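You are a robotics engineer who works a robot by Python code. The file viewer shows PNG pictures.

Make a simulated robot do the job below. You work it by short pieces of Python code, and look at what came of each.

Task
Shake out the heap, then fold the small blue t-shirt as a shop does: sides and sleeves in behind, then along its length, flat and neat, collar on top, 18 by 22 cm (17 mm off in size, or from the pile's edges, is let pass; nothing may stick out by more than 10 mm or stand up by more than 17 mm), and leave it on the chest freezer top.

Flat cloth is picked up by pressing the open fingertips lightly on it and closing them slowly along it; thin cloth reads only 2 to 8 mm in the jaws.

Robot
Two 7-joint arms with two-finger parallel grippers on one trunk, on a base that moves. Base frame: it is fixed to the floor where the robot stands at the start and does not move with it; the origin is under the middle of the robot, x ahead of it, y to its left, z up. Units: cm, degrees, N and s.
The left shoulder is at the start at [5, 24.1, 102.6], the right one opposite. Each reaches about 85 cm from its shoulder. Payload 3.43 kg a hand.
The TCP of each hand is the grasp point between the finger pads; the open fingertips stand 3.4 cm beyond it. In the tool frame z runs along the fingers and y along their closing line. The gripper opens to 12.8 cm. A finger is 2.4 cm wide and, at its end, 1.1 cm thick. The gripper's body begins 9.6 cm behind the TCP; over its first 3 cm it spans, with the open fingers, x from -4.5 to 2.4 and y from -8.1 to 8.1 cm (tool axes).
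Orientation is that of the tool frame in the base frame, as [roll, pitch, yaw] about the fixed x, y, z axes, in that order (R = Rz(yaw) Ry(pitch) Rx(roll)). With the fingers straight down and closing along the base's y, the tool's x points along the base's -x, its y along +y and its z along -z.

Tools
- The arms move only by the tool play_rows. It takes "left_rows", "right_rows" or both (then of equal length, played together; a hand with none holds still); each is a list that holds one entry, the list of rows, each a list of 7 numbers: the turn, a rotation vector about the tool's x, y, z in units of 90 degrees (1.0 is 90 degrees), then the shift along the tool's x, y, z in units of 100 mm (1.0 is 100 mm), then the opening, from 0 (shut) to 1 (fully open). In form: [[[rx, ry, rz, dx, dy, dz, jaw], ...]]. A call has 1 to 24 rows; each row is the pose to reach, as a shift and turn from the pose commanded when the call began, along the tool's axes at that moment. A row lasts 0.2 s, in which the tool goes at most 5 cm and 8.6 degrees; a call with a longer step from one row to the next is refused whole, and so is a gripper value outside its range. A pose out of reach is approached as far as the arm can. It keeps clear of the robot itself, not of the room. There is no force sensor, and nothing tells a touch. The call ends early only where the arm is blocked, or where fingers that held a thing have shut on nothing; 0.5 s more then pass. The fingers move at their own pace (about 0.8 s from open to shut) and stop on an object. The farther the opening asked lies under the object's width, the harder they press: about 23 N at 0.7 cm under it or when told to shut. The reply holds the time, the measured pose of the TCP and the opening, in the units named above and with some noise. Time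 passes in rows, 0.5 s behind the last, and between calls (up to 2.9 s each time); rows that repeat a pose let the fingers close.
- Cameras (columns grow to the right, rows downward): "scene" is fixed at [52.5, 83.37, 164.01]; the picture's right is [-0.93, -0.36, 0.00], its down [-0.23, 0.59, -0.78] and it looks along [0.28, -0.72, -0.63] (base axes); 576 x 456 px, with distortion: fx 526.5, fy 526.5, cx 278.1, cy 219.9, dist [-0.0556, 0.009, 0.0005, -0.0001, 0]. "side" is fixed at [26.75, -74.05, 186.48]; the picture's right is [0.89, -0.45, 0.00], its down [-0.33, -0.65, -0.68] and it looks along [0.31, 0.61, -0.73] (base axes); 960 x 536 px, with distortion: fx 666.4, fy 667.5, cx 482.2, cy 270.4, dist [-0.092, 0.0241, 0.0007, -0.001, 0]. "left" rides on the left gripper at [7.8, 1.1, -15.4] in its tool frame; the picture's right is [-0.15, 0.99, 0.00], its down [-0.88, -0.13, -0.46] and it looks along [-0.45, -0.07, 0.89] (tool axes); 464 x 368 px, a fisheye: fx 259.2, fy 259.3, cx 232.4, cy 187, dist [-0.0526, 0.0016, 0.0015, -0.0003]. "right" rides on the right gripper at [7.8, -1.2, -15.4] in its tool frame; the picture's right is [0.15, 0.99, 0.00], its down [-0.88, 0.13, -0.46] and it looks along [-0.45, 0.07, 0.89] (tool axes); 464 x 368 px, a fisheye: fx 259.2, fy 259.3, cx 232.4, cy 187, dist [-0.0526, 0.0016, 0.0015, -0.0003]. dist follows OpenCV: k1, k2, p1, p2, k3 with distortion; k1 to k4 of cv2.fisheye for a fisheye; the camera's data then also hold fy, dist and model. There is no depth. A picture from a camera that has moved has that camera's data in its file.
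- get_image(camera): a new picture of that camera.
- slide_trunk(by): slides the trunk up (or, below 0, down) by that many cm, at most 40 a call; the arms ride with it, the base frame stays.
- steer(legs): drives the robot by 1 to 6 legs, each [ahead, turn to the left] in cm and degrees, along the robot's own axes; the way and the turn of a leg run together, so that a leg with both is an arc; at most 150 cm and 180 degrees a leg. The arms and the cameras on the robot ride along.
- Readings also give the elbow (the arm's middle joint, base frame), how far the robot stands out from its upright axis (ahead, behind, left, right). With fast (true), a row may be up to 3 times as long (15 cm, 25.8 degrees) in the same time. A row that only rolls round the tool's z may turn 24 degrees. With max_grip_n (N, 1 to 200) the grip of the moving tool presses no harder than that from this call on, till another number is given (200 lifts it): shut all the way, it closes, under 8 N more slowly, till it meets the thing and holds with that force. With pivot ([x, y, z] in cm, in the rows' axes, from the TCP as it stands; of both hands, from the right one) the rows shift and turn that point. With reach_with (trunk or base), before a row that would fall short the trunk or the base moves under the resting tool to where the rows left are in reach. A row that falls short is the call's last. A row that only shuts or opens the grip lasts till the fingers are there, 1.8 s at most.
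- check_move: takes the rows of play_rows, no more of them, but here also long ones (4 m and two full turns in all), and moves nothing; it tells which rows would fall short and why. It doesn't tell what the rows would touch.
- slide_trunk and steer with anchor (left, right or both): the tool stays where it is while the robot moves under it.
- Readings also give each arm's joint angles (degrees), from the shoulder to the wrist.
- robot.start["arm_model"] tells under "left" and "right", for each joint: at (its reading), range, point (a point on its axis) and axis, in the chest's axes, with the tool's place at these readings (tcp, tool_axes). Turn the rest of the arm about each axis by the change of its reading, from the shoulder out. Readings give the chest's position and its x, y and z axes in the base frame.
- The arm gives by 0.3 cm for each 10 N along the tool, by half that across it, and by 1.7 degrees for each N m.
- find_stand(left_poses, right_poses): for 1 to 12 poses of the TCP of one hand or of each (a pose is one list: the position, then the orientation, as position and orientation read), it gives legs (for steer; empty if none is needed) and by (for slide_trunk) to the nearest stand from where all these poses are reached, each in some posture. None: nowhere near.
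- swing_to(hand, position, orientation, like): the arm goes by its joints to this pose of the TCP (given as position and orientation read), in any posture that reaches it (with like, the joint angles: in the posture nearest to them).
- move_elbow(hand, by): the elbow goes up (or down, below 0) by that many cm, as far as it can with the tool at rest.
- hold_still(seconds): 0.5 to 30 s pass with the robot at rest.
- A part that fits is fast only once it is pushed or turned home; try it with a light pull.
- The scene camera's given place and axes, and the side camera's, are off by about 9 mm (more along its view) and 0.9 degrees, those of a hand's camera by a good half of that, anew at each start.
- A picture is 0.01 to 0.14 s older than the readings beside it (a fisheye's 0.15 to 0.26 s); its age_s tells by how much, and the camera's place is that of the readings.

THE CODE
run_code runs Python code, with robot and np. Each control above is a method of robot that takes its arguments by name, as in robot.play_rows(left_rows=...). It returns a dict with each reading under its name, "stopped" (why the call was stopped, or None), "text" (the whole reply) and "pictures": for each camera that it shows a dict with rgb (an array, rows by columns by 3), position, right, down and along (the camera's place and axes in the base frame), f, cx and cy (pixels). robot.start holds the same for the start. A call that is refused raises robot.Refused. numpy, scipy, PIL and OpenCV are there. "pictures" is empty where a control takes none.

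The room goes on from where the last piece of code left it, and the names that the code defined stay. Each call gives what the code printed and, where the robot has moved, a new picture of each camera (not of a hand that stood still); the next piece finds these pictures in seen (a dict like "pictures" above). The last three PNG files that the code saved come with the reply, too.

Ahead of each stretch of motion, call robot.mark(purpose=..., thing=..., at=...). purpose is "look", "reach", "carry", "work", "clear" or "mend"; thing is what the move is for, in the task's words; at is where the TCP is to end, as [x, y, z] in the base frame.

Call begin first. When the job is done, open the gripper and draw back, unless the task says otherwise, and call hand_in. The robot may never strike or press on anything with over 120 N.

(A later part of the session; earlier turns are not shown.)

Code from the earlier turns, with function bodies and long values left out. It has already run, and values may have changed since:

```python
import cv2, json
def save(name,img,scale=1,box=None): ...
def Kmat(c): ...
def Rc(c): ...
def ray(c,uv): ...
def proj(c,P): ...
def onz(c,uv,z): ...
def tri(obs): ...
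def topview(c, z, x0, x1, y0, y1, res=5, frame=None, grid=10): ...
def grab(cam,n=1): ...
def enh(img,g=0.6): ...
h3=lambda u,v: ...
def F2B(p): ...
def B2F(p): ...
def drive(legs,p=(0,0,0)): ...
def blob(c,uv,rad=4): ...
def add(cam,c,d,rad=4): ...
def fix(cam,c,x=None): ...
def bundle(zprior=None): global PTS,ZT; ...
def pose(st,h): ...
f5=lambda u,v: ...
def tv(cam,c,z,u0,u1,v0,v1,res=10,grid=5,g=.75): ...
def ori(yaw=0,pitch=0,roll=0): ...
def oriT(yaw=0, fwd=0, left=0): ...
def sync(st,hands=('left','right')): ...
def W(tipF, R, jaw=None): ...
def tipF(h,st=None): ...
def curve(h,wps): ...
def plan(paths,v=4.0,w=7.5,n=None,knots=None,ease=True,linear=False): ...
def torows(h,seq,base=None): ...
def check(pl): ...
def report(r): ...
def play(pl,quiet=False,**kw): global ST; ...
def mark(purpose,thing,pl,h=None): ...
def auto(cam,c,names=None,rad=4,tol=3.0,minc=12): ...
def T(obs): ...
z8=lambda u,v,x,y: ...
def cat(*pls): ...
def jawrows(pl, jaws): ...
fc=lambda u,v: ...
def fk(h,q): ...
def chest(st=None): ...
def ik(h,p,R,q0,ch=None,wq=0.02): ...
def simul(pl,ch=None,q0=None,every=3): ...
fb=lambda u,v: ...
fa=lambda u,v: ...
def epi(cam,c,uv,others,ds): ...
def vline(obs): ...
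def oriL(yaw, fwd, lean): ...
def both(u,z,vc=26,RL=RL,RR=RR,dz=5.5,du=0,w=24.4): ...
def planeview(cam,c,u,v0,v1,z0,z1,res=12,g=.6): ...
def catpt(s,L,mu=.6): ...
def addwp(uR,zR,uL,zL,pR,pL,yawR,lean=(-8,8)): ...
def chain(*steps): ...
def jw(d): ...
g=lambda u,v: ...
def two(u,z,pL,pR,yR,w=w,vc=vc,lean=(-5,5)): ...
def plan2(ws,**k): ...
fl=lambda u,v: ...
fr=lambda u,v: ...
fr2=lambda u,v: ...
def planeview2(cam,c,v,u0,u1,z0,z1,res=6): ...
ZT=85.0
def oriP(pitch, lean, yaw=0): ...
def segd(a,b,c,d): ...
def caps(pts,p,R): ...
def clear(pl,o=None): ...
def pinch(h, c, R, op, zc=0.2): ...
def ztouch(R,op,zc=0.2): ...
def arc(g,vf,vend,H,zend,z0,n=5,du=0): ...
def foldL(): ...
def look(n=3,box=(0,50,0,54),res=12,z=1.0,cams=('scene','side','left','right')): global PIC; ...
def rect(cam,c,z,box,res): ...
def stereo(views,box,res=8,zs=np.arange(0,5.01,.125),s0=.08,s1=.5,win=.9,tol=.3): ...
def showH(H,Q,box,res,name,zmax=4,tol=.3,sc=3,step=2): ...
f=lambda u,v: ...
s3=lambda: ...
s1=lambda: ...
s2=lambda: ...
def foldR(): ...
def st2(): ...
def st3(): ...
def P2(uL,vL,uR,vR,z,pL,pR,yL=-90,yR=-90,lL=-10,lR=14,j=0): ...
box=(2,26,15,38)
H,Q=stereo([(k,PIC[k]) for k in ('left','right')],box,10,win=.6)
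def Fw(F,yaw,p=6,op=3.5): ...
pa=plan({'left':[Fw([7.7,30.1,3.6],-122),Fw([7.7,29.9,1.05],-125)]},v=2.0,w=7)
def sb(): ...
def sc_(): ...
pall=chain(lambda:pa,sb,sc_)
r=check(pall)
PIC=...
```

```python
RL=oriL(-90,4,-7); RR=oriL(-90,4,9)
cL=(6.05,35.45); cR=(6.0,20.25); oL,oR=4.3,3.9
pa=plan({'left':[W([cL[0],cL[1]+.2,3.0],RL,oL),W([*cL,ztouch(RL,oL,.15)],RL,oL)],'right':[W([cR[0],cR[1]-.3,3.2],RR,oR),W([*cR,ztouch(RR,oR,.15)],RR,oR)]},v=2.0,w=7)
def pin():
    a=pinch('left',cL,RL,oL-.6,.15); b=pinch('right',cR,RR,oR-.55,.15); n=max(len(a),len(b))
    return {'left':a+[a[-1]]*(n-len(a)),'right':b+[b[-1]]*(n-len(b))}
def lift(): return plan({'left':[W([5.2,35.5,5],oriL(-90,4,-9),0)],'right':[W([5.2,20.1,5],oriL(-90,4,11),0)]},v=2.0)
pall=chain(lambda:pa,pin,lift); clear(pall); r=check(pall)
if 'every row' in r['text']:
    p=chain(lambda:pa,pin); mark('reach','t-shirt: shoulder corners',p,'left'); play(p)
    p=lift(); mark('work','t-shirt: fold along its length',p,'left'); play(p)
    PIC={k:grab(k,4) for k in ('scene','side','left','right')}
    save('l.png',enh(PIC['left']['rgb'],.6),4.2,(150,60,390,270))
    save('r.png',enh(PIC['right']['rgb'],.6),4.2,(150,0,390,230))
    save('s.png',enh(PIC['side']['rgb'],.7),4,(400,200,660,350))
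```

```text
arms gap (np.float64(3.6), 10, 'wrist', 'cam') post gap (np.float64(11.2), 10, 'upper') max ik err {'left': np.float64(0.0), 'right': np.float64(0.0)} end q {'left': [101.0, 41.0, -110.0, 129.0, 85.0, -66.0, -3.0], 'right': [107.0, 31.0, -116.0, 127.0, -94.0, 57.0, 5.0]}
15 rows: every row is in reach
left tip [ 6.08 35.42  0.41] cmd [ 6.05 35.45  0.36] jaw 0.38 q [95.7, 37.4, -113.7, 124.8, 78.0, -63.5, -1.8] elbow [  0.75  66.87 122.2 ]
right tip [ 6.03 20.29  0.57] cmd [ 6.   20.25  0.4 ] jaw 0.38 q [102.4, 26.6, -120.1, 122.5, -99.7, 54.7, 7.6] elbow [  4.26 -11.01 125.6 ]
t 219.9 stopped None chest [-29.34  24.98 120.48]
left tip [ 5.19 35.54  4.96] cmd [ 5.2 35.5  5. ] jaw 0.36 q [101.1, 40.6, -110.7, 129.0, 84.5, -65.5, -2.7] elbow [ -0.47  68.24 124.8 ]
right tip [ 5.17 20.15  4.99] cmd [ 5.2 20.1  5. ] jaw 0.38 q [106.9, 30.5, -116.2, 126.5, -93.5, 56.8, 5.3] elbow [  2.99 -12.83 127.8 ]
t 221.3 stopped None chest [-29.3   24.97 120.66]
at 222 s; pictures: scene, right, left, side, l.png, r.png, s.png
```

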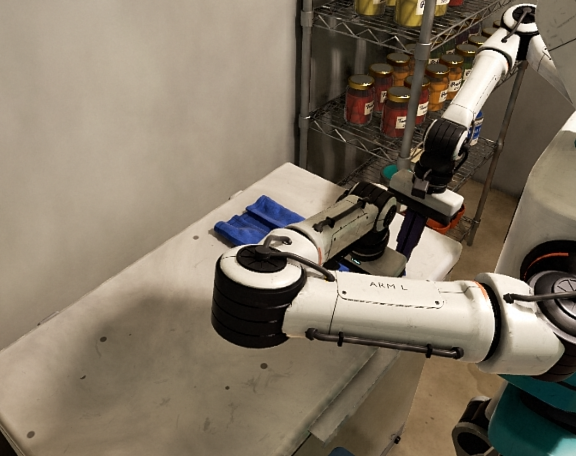

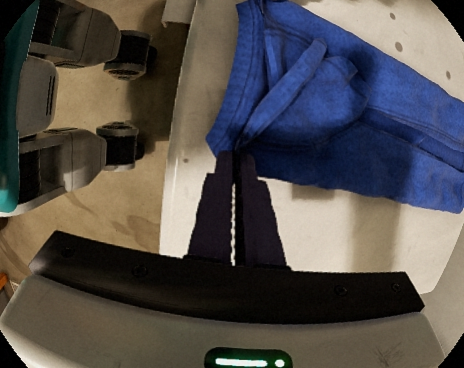

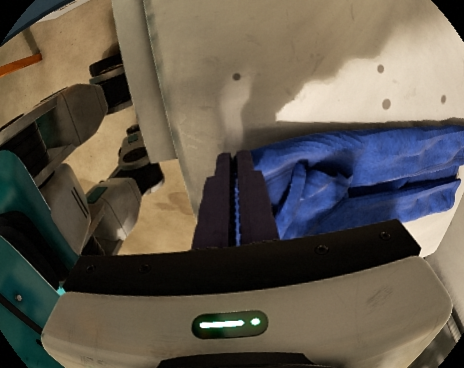

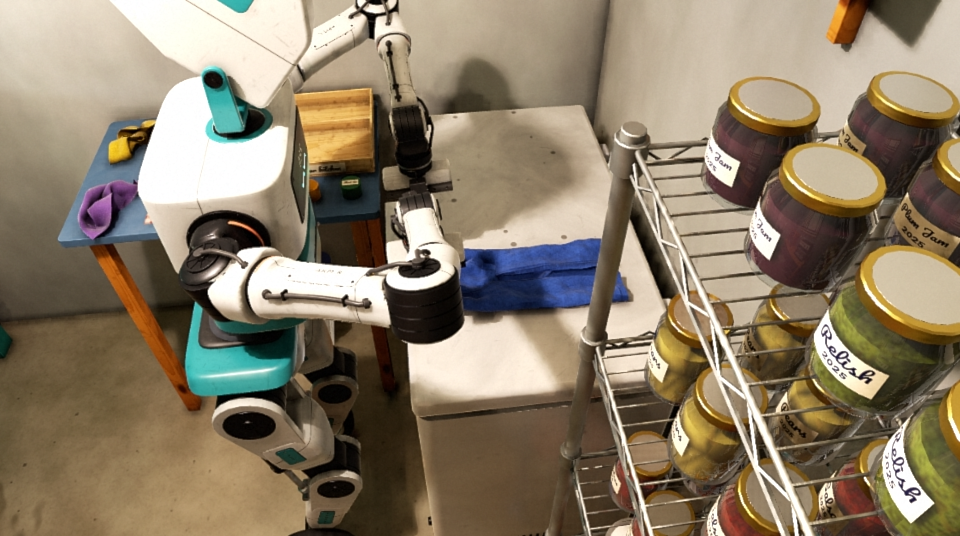

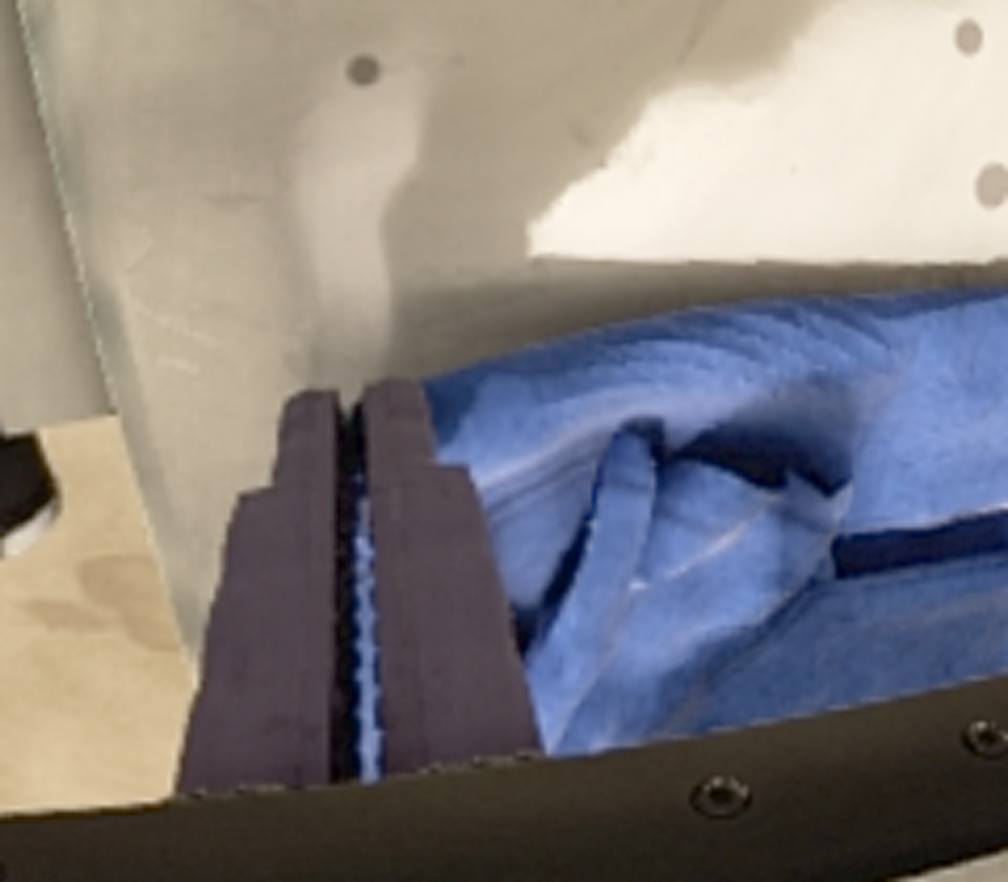

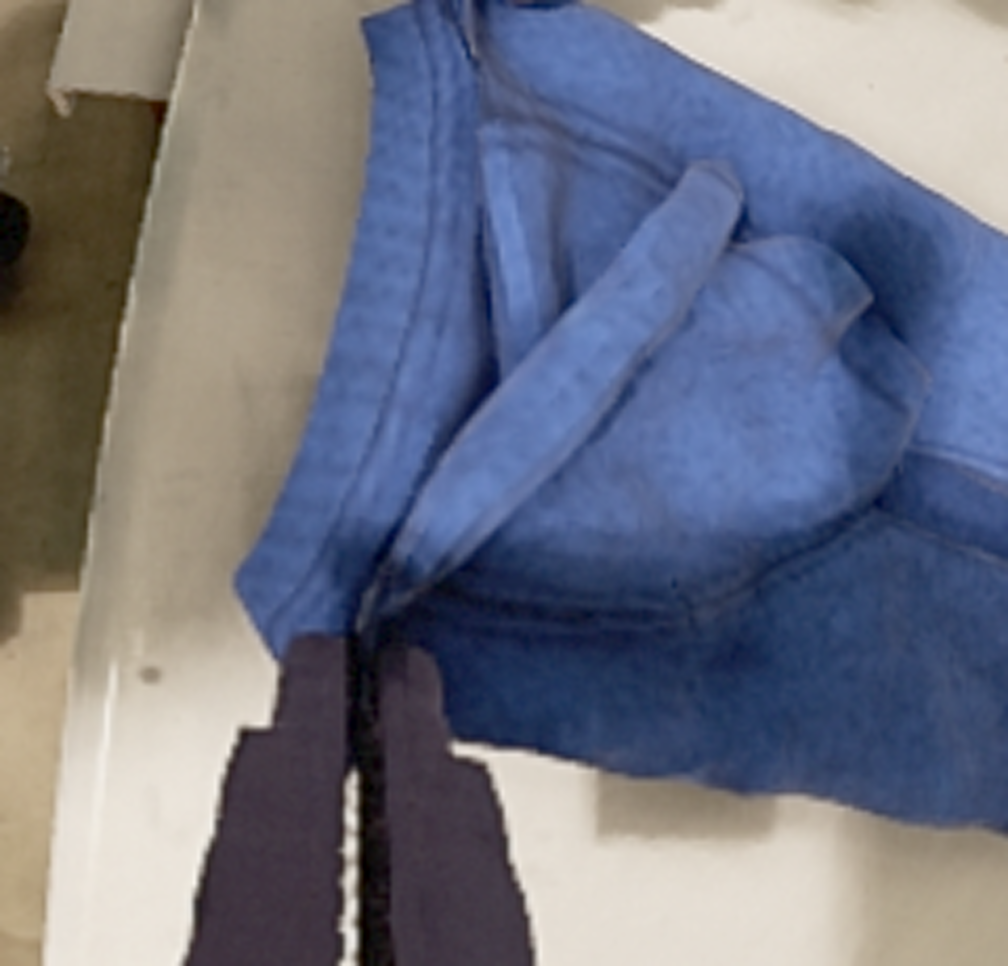

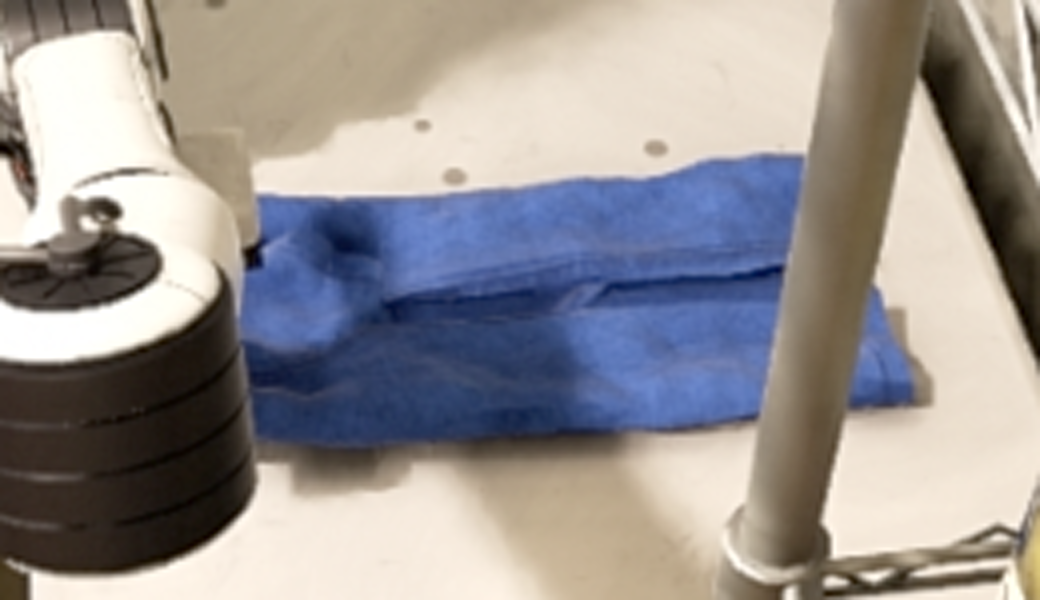

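```python
def H2(u,z,p,vc=27.7,w=15.4,lL=-10,lR=12,du=0,j=0,yL=-90,yR=-90):
    return W([u+du/2,vc+w/2,z],oriL(yL,p,lL),j),W([u-du/2,vc-w/2,z],oriL(yR,p,lR),j)
pl=plan2([H2(2.0,11,2),H2(1.5,20,-2)],v=2.2)
o=clear(pl); r=check(pl)
if 'every row' in r['text']:
    mark('work','t-shirt: fold along its length',pl,'left'); play(pl)
    PIC={k:grab(k,4) for k in ('scene','side','left','right')}
    save('l.png',np.vstack([enh(PIC['left']['rgb'],.6),enh(PIC['right']['rgb'],.6)]),1.7)
    save('s.png',enh(PIC['side']['rgb'],.7),4,(380,170,640,350))
    save('t.png',np.vstack([np.hstack([tv(k,PIC[k],ZT+1.5,4,36,14,42,16,grid=2,g=.6) for k in kk]) for kk in (('scene','side'),('left','right'))]))
```

```text
arms gap (np.float64(5.2), 0, 'wrist', 'cam') post gap (np.float64(12.6), 0, 'upper') max ik err {'left': np.float64(0.0), 'right': np.float64(0.0)} end q {'left': [116.0, 44.0, -95.0, 128.0, 117.0, -80.0, -8.0], 'right': [121.0, 36.0, -99.0, 126.0, -62.0, 72.0, -3.0]}
9 rows: every row is in reach
left tip [ 1.48 35.4  20.02] cmd [ 1.5 35.4 20. ] jaw 0.36 q [116.3, 43.7, -94.3, 127.4, 116.8, -80.2, -8.2] elbow [ -3.55  69.5  131.  ]
right tip [ 1.45 20.   19.99] cmd [ 1.5 20.  20. ] jaw 0.38 q [121.4, 35.9, -99.5, 125.6, -61.3, 71.6, -3.5] elbow [ -1.12 -15.32 134.  ]
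t 223.9 stopped None chest [-29.28  24.98 120.6 ]
at 224 s; pictures: scene, right, left, side, l.png, s.png, t.png
```

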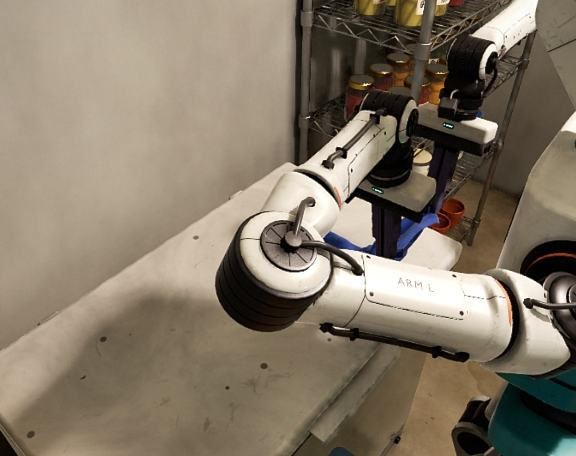

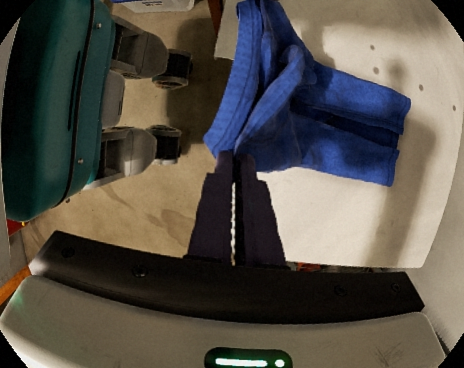

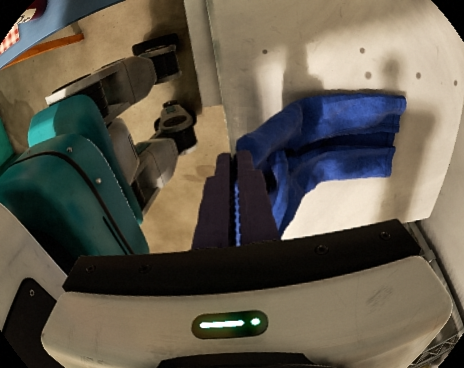

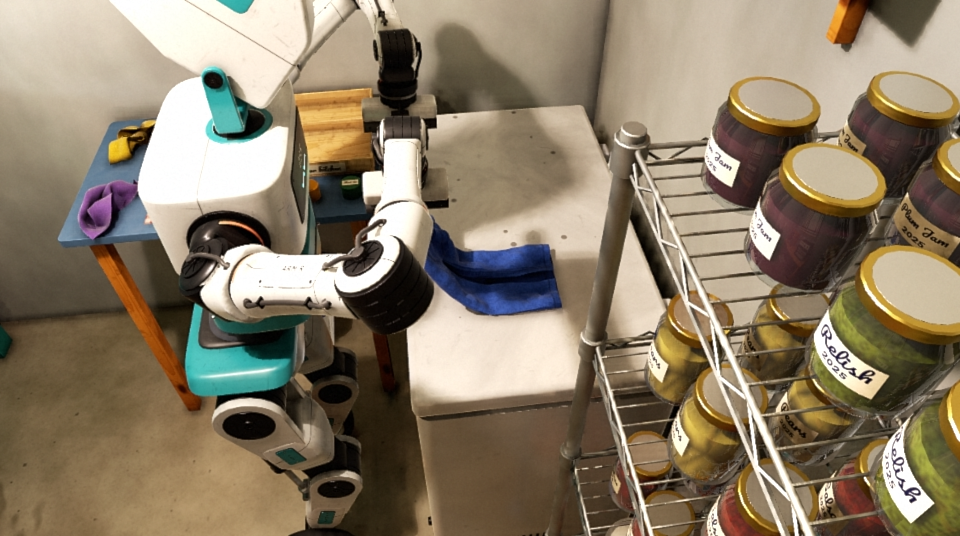

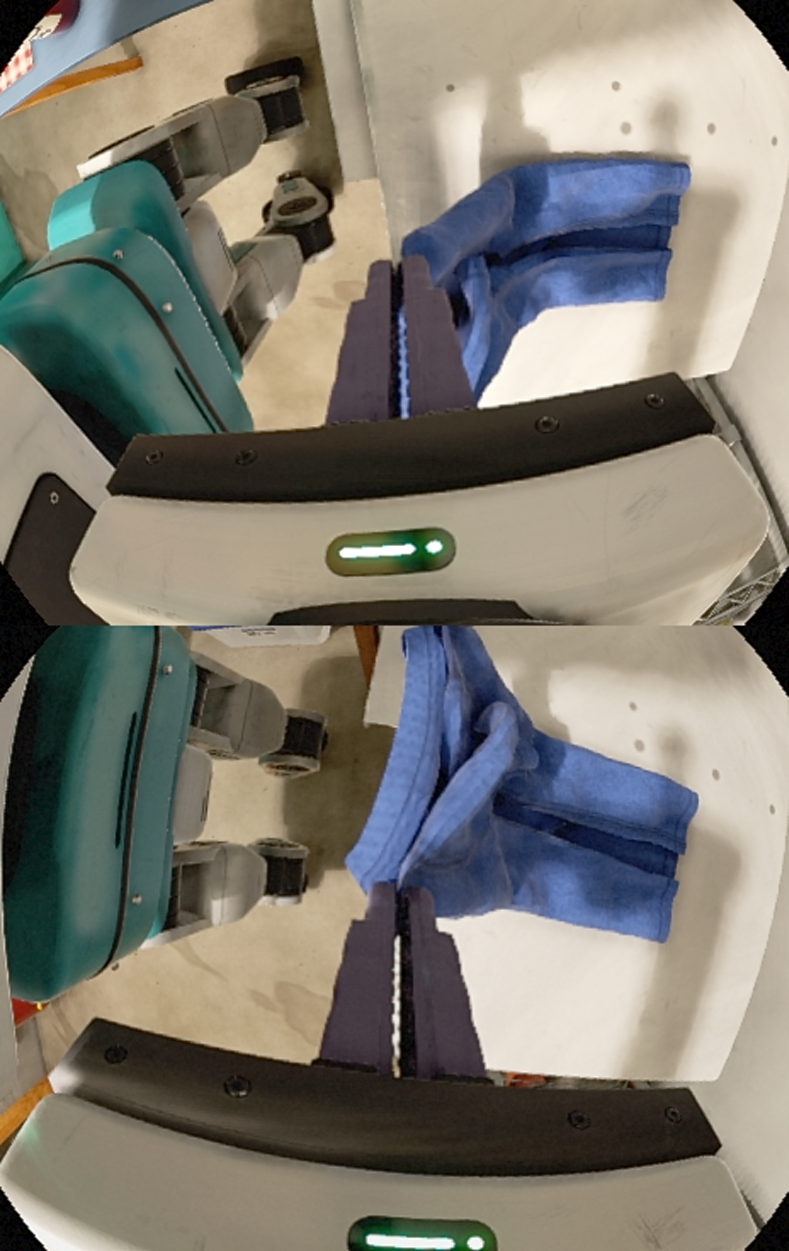

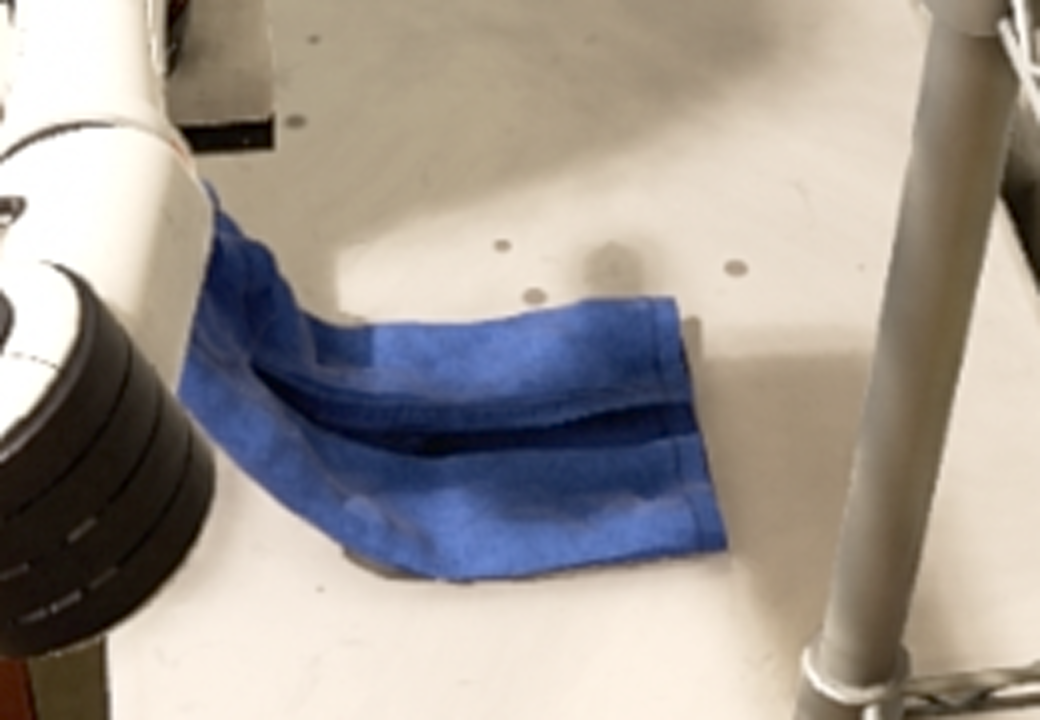

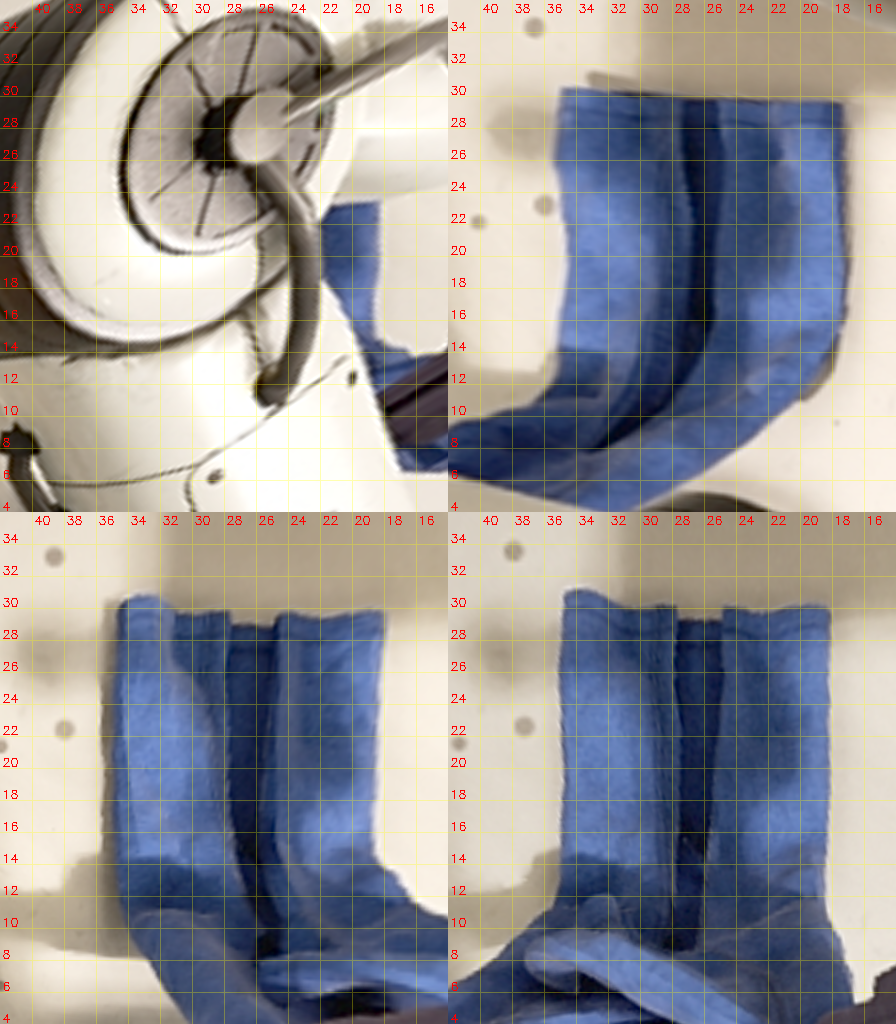

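```python
def sidev(k,c,v,u0,u1,z0,z1,res=20,g=.6,grid=2):
    c=fix(k,c); U,Z=np.meshgrid(np.linspace(u0,u1,int((u1-u0)*res)),np.linspace(z1,z0,int((z1-z0)*res)))
    P=F2B(np.c_[U.ravel(),np.full(U.size,v),Z.ravel()+ZT]); uv=proj(c,P).reshape(U.shape+(2,)).astype(np.float32)
    im=cv2.remap(enh(c['rgb'],g),uv[...,0],uv[...,1],cv2.INTER_CUBIC); ov=im.copy()
    for u in np.arange(np.ceil(u0/grid)*grid,u1,grid):
        x=int((u-u0)*res); cv2.line(ov,(x,0),(x,im.shape[0]),(255,255,0),1)
    for z in np.arange(np.ceil(z0/grid)*grid,z1,grid):
        y=int((z1-z)*res); cv2.line(ov,(0,y),(im.shape[1],y),(255,255,0),1)
    im=cv2.addWeighted(im,.7,ov,.3,0)
    for u in np.arange(np.ceil(u0/grid)*grid,u1,grid): cv2.putText(im,'%g'%u,(int((u-u0)*res)+1,11),0,.4,(255,0,0),1)
    for z in np.arange(np.ceil(z0/grid)*grid,z1,grid): cv2.putText(im,'%g'%z,(0,int((z1-z)*res)-1),0,.4,(255,0,0),1)
    return im
save('p.png',np.vstack([sidev('side',PIC['side'],18.6,-4,34,-3,23,22),sidev('left',PIC['left'],19.0,-4,34,-3,23,22)]))
save('r.png',enh(PIC['right']['rgb'],.6),5,(180,0,380,200))
save('l.png',enh(PIC['left']['rgb'],.6),5,(200,70,400,260))
save('s.png',enh(PIC['scene']['rgb'],.6),7,(310,180,460,290))
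```

```text
at 224 s; pictures: r.png, l.png, s.png
```

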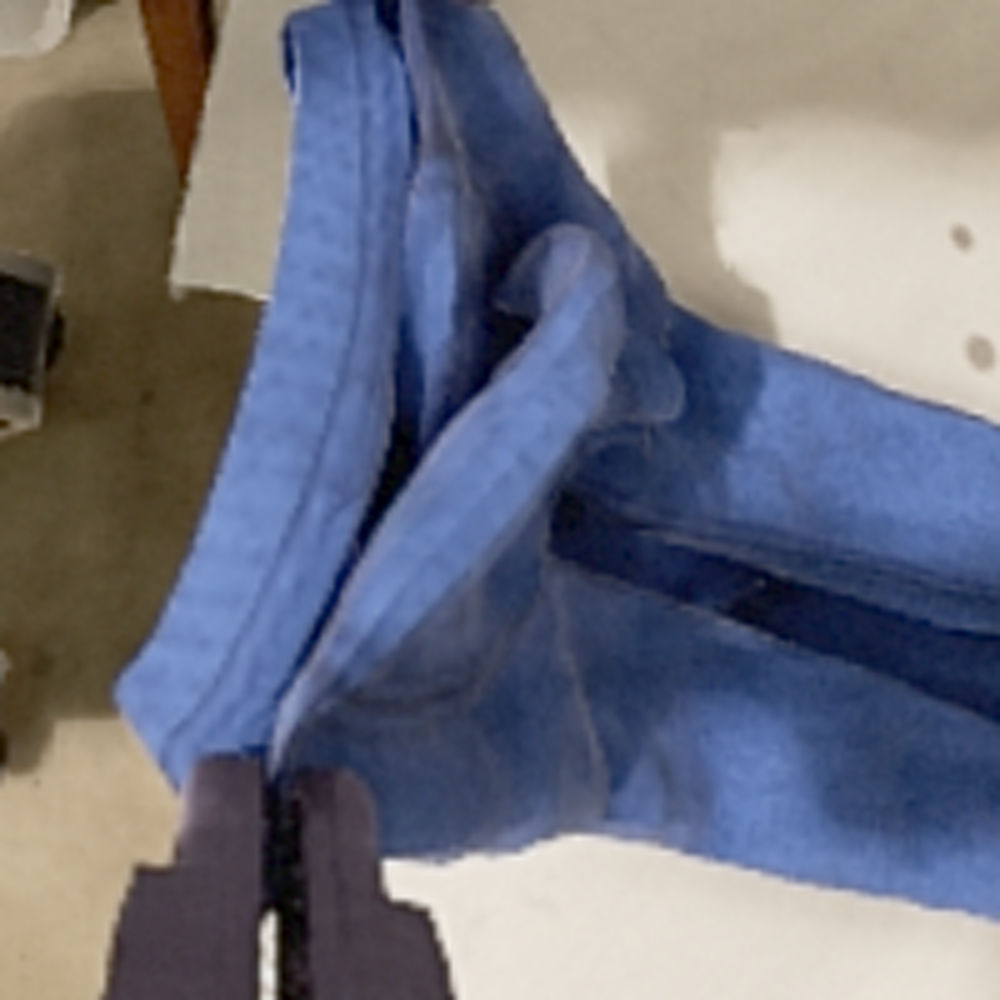

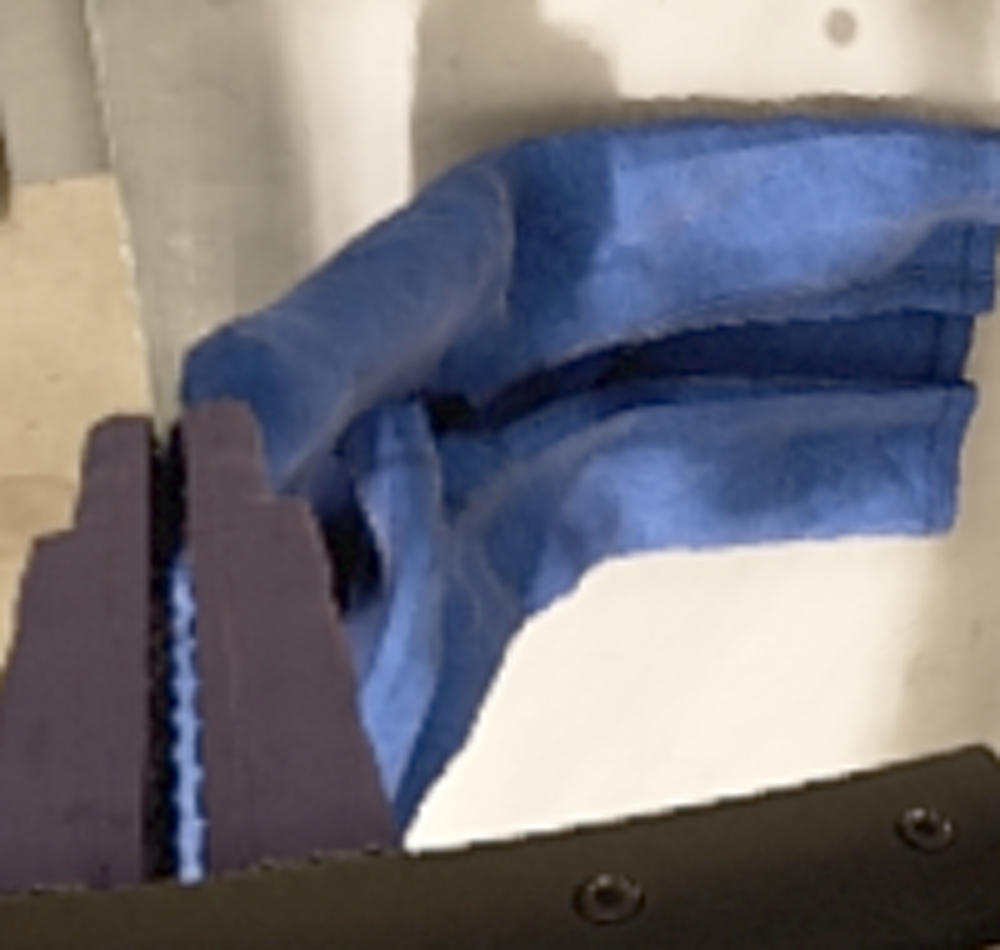

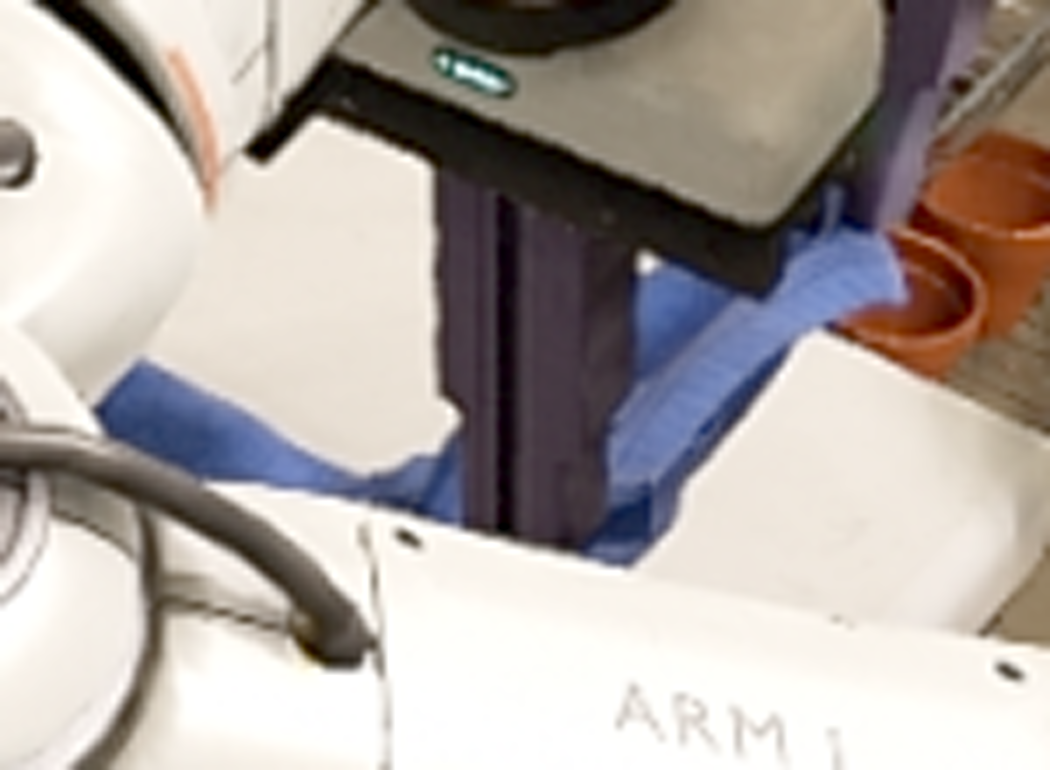

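View p.png

```text
The path p.png is not an absolute path, it should start with `/`. Maybe you meant /p.png?
```

```python
save('p.png',np.vstack([sidev('side',PIC['side'],18.6,-4,34,-3,23,22),sidev('left',PIC['left'],19.0,-4,34,-3,23,22)]))
import os; print(os.getcwd())
print(T([('right',PIC['right'],(180+118/5,690/5)),('scene',PIC['scene'],(310+905/7,180+298/7))]))
```

```text
/workdir/runs/start0
(array([-1.35, 21.93, 19.36]), [0.01, 0.01])
at 224 s; pictures: p.png
```

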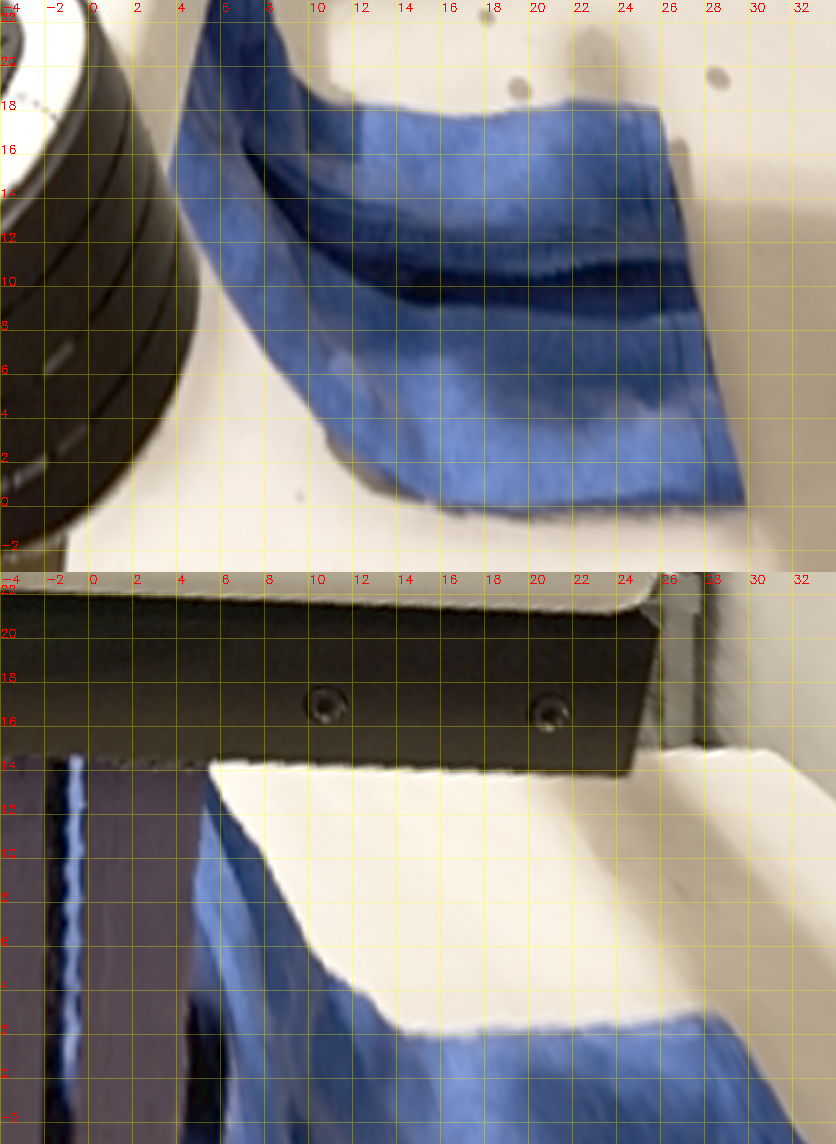

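```python
p1=plan2([H2(0.0,22.4,-3,27.1)],v=2.0)
def s2_(): return plan2([H2(6,20.3,-6,27.0),H2(11.5,17.4,-12,26.9),H2(15.5,14.0,-17,26.9)],v=2.0)
pl=chain(lambda:p1,s2_)
o=clear(pl); r=check(pl)
if 'every row' in r['text']:
    mark('work','t-shirt: fold along its length',pl,'left'); play(pl)
    PIC={k:grab(k,4) for k in ('scene','side','left','right')}
    save('l.png',np.vstack([enh(PIC['left']['rgb'],.6),enh(PIC['right']['rgb'],.6)]),1.7)
    save('s.png',enh(PIC['side']['rgb'],.7),4,(380,170,640,350))
    save('t.png',np.vstack([np.hstack([tv(k,PIC[k],ZT+1.5,0,32,14,42,16,grid=2,g=.6) for k in kk]) for kk in (('scene','side'),('left','right'))]))
```

```text
arms gap (np.float64(5.8), 12, 'wrist', 'cam') post gap (np.float64(10.8), 12, 'fore') max ik err {'left': np.float64(0.0), 'right': np.float64(0.0)} end q {'left': [101.0, 27.0, -100.0, 81.0, 120.0, -89.0, -37.0], 'right': [103.0, 25.0, -104.0, 81.0, -56.0, 84.0, -35.0]}
13 rows: every row is in reach
left tip [15.47 34.62 13.95] cmd [15.5 34.6 14. ] jaw 0.36 q [100.7, 26.7, -99.4, 80.7, 119.6, -89.6, -36.9] elbow [  3.29  61.71 125.5 ]
right tip [15.48 19.24 14.04] cmd [15.5 19.2 14. ] jaw 0.34 q [103.3, 24.6, -103.4, 81.1, -56.1, 84.3, -35.1] elbow [  4.56  -9.74 126.8 ]
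t 227.3 stopped None chest [-29.34  24.98 120.55]
at 231 s; pictures: scene, right, left, side, l.png, s.png, t.png
```

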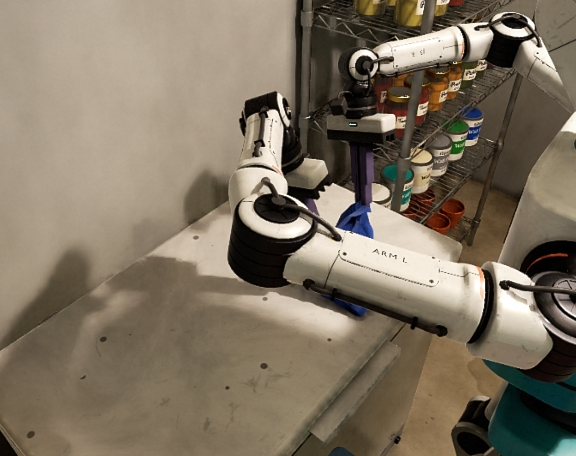

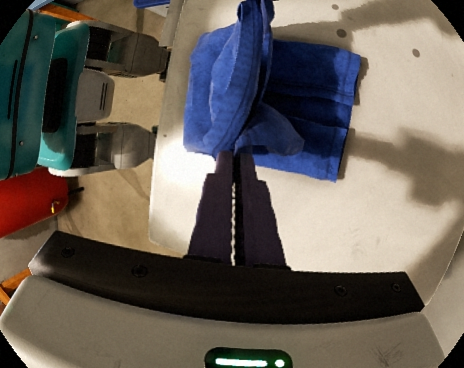

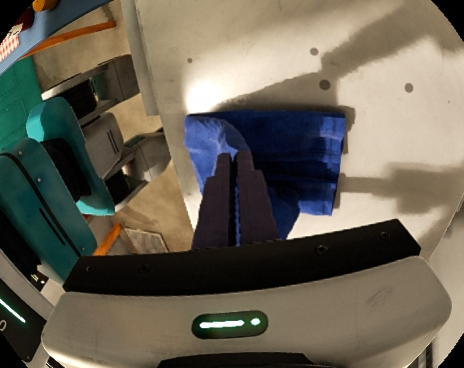

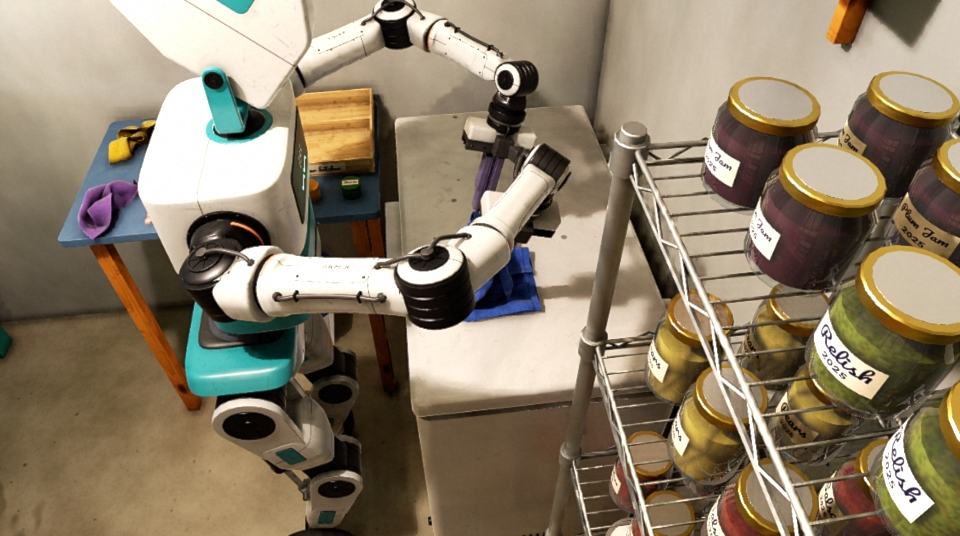

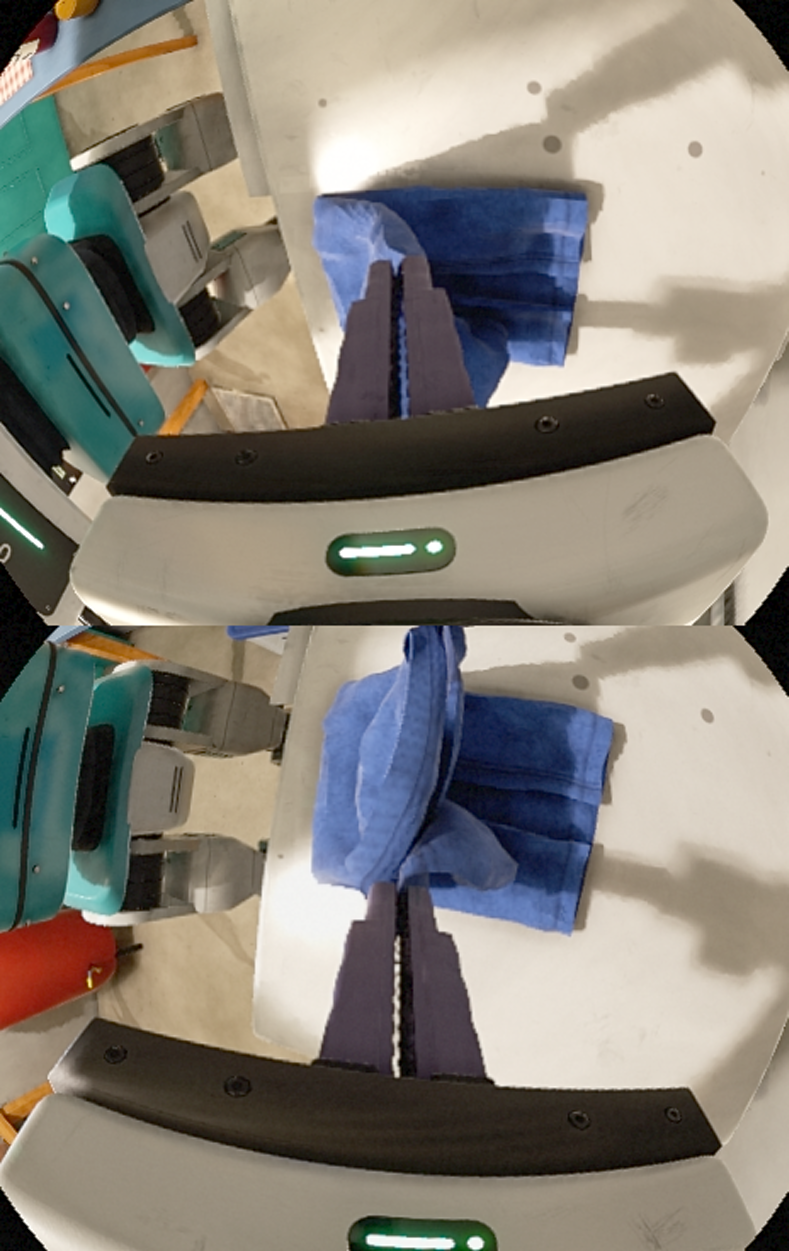

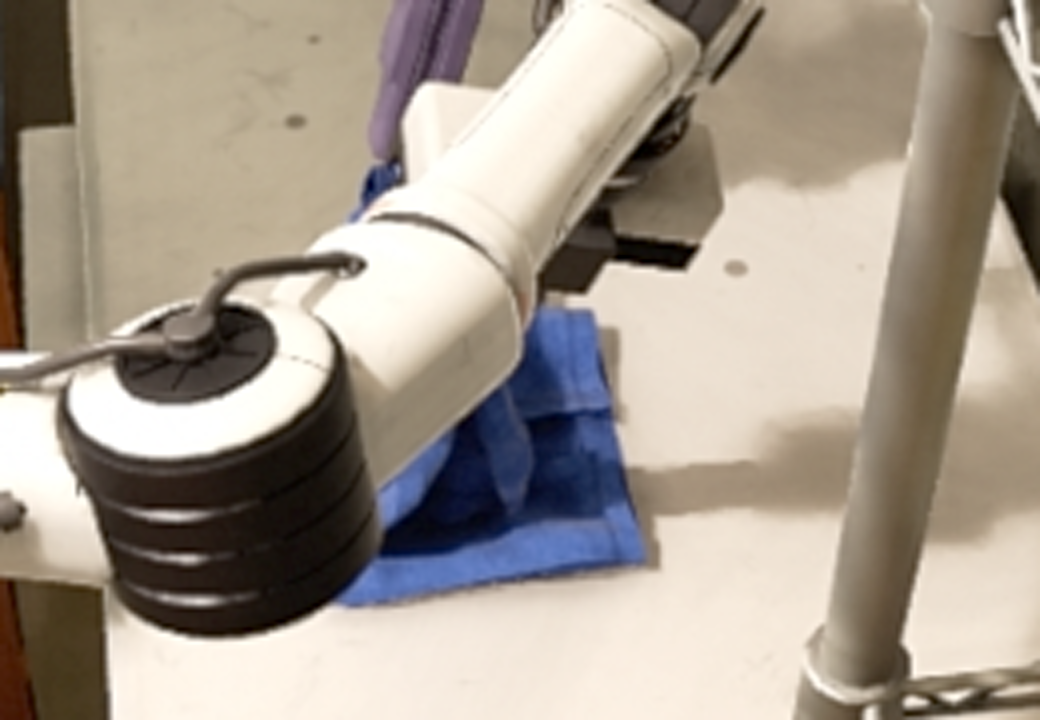

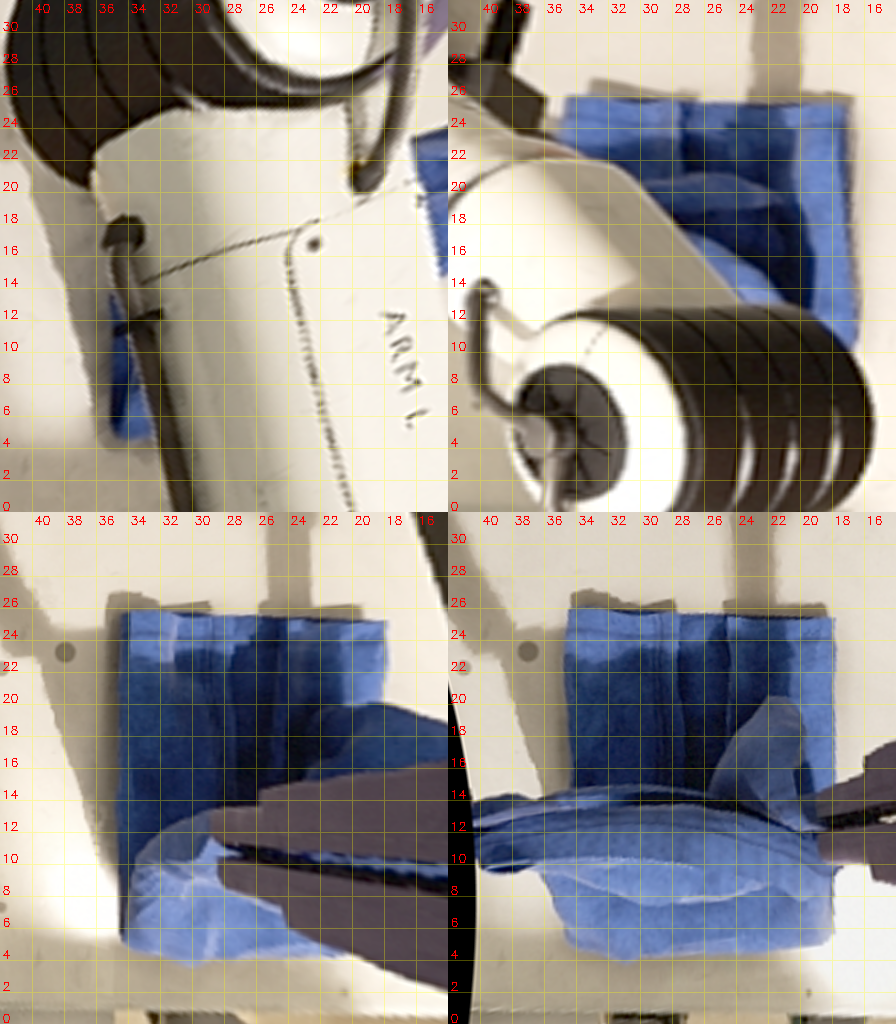

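```python
save('r.png',enh(PIC['right']['rgb'],.5),5,(170,0,370,200))
save('l.png',enh(PIC['left']['rgb'],.5),5.5,(175,95,355,255))
save('s.png',np.vstack([cv2.resize(enh(PIC['side']['rgb'],.5)[245:330,450:560],None,fx=8,fy=8,interpolation=cv2.INTER_CUBIC),cv2.resize(enh(PIC['scene']['rgb'],.5)[185:255,300:410],None,fx=8,fy=8,interpolation=cv2.INTER_CUBIC)]))
```

```text
at 231 s; pictures: r.png, l.png, s.png
```

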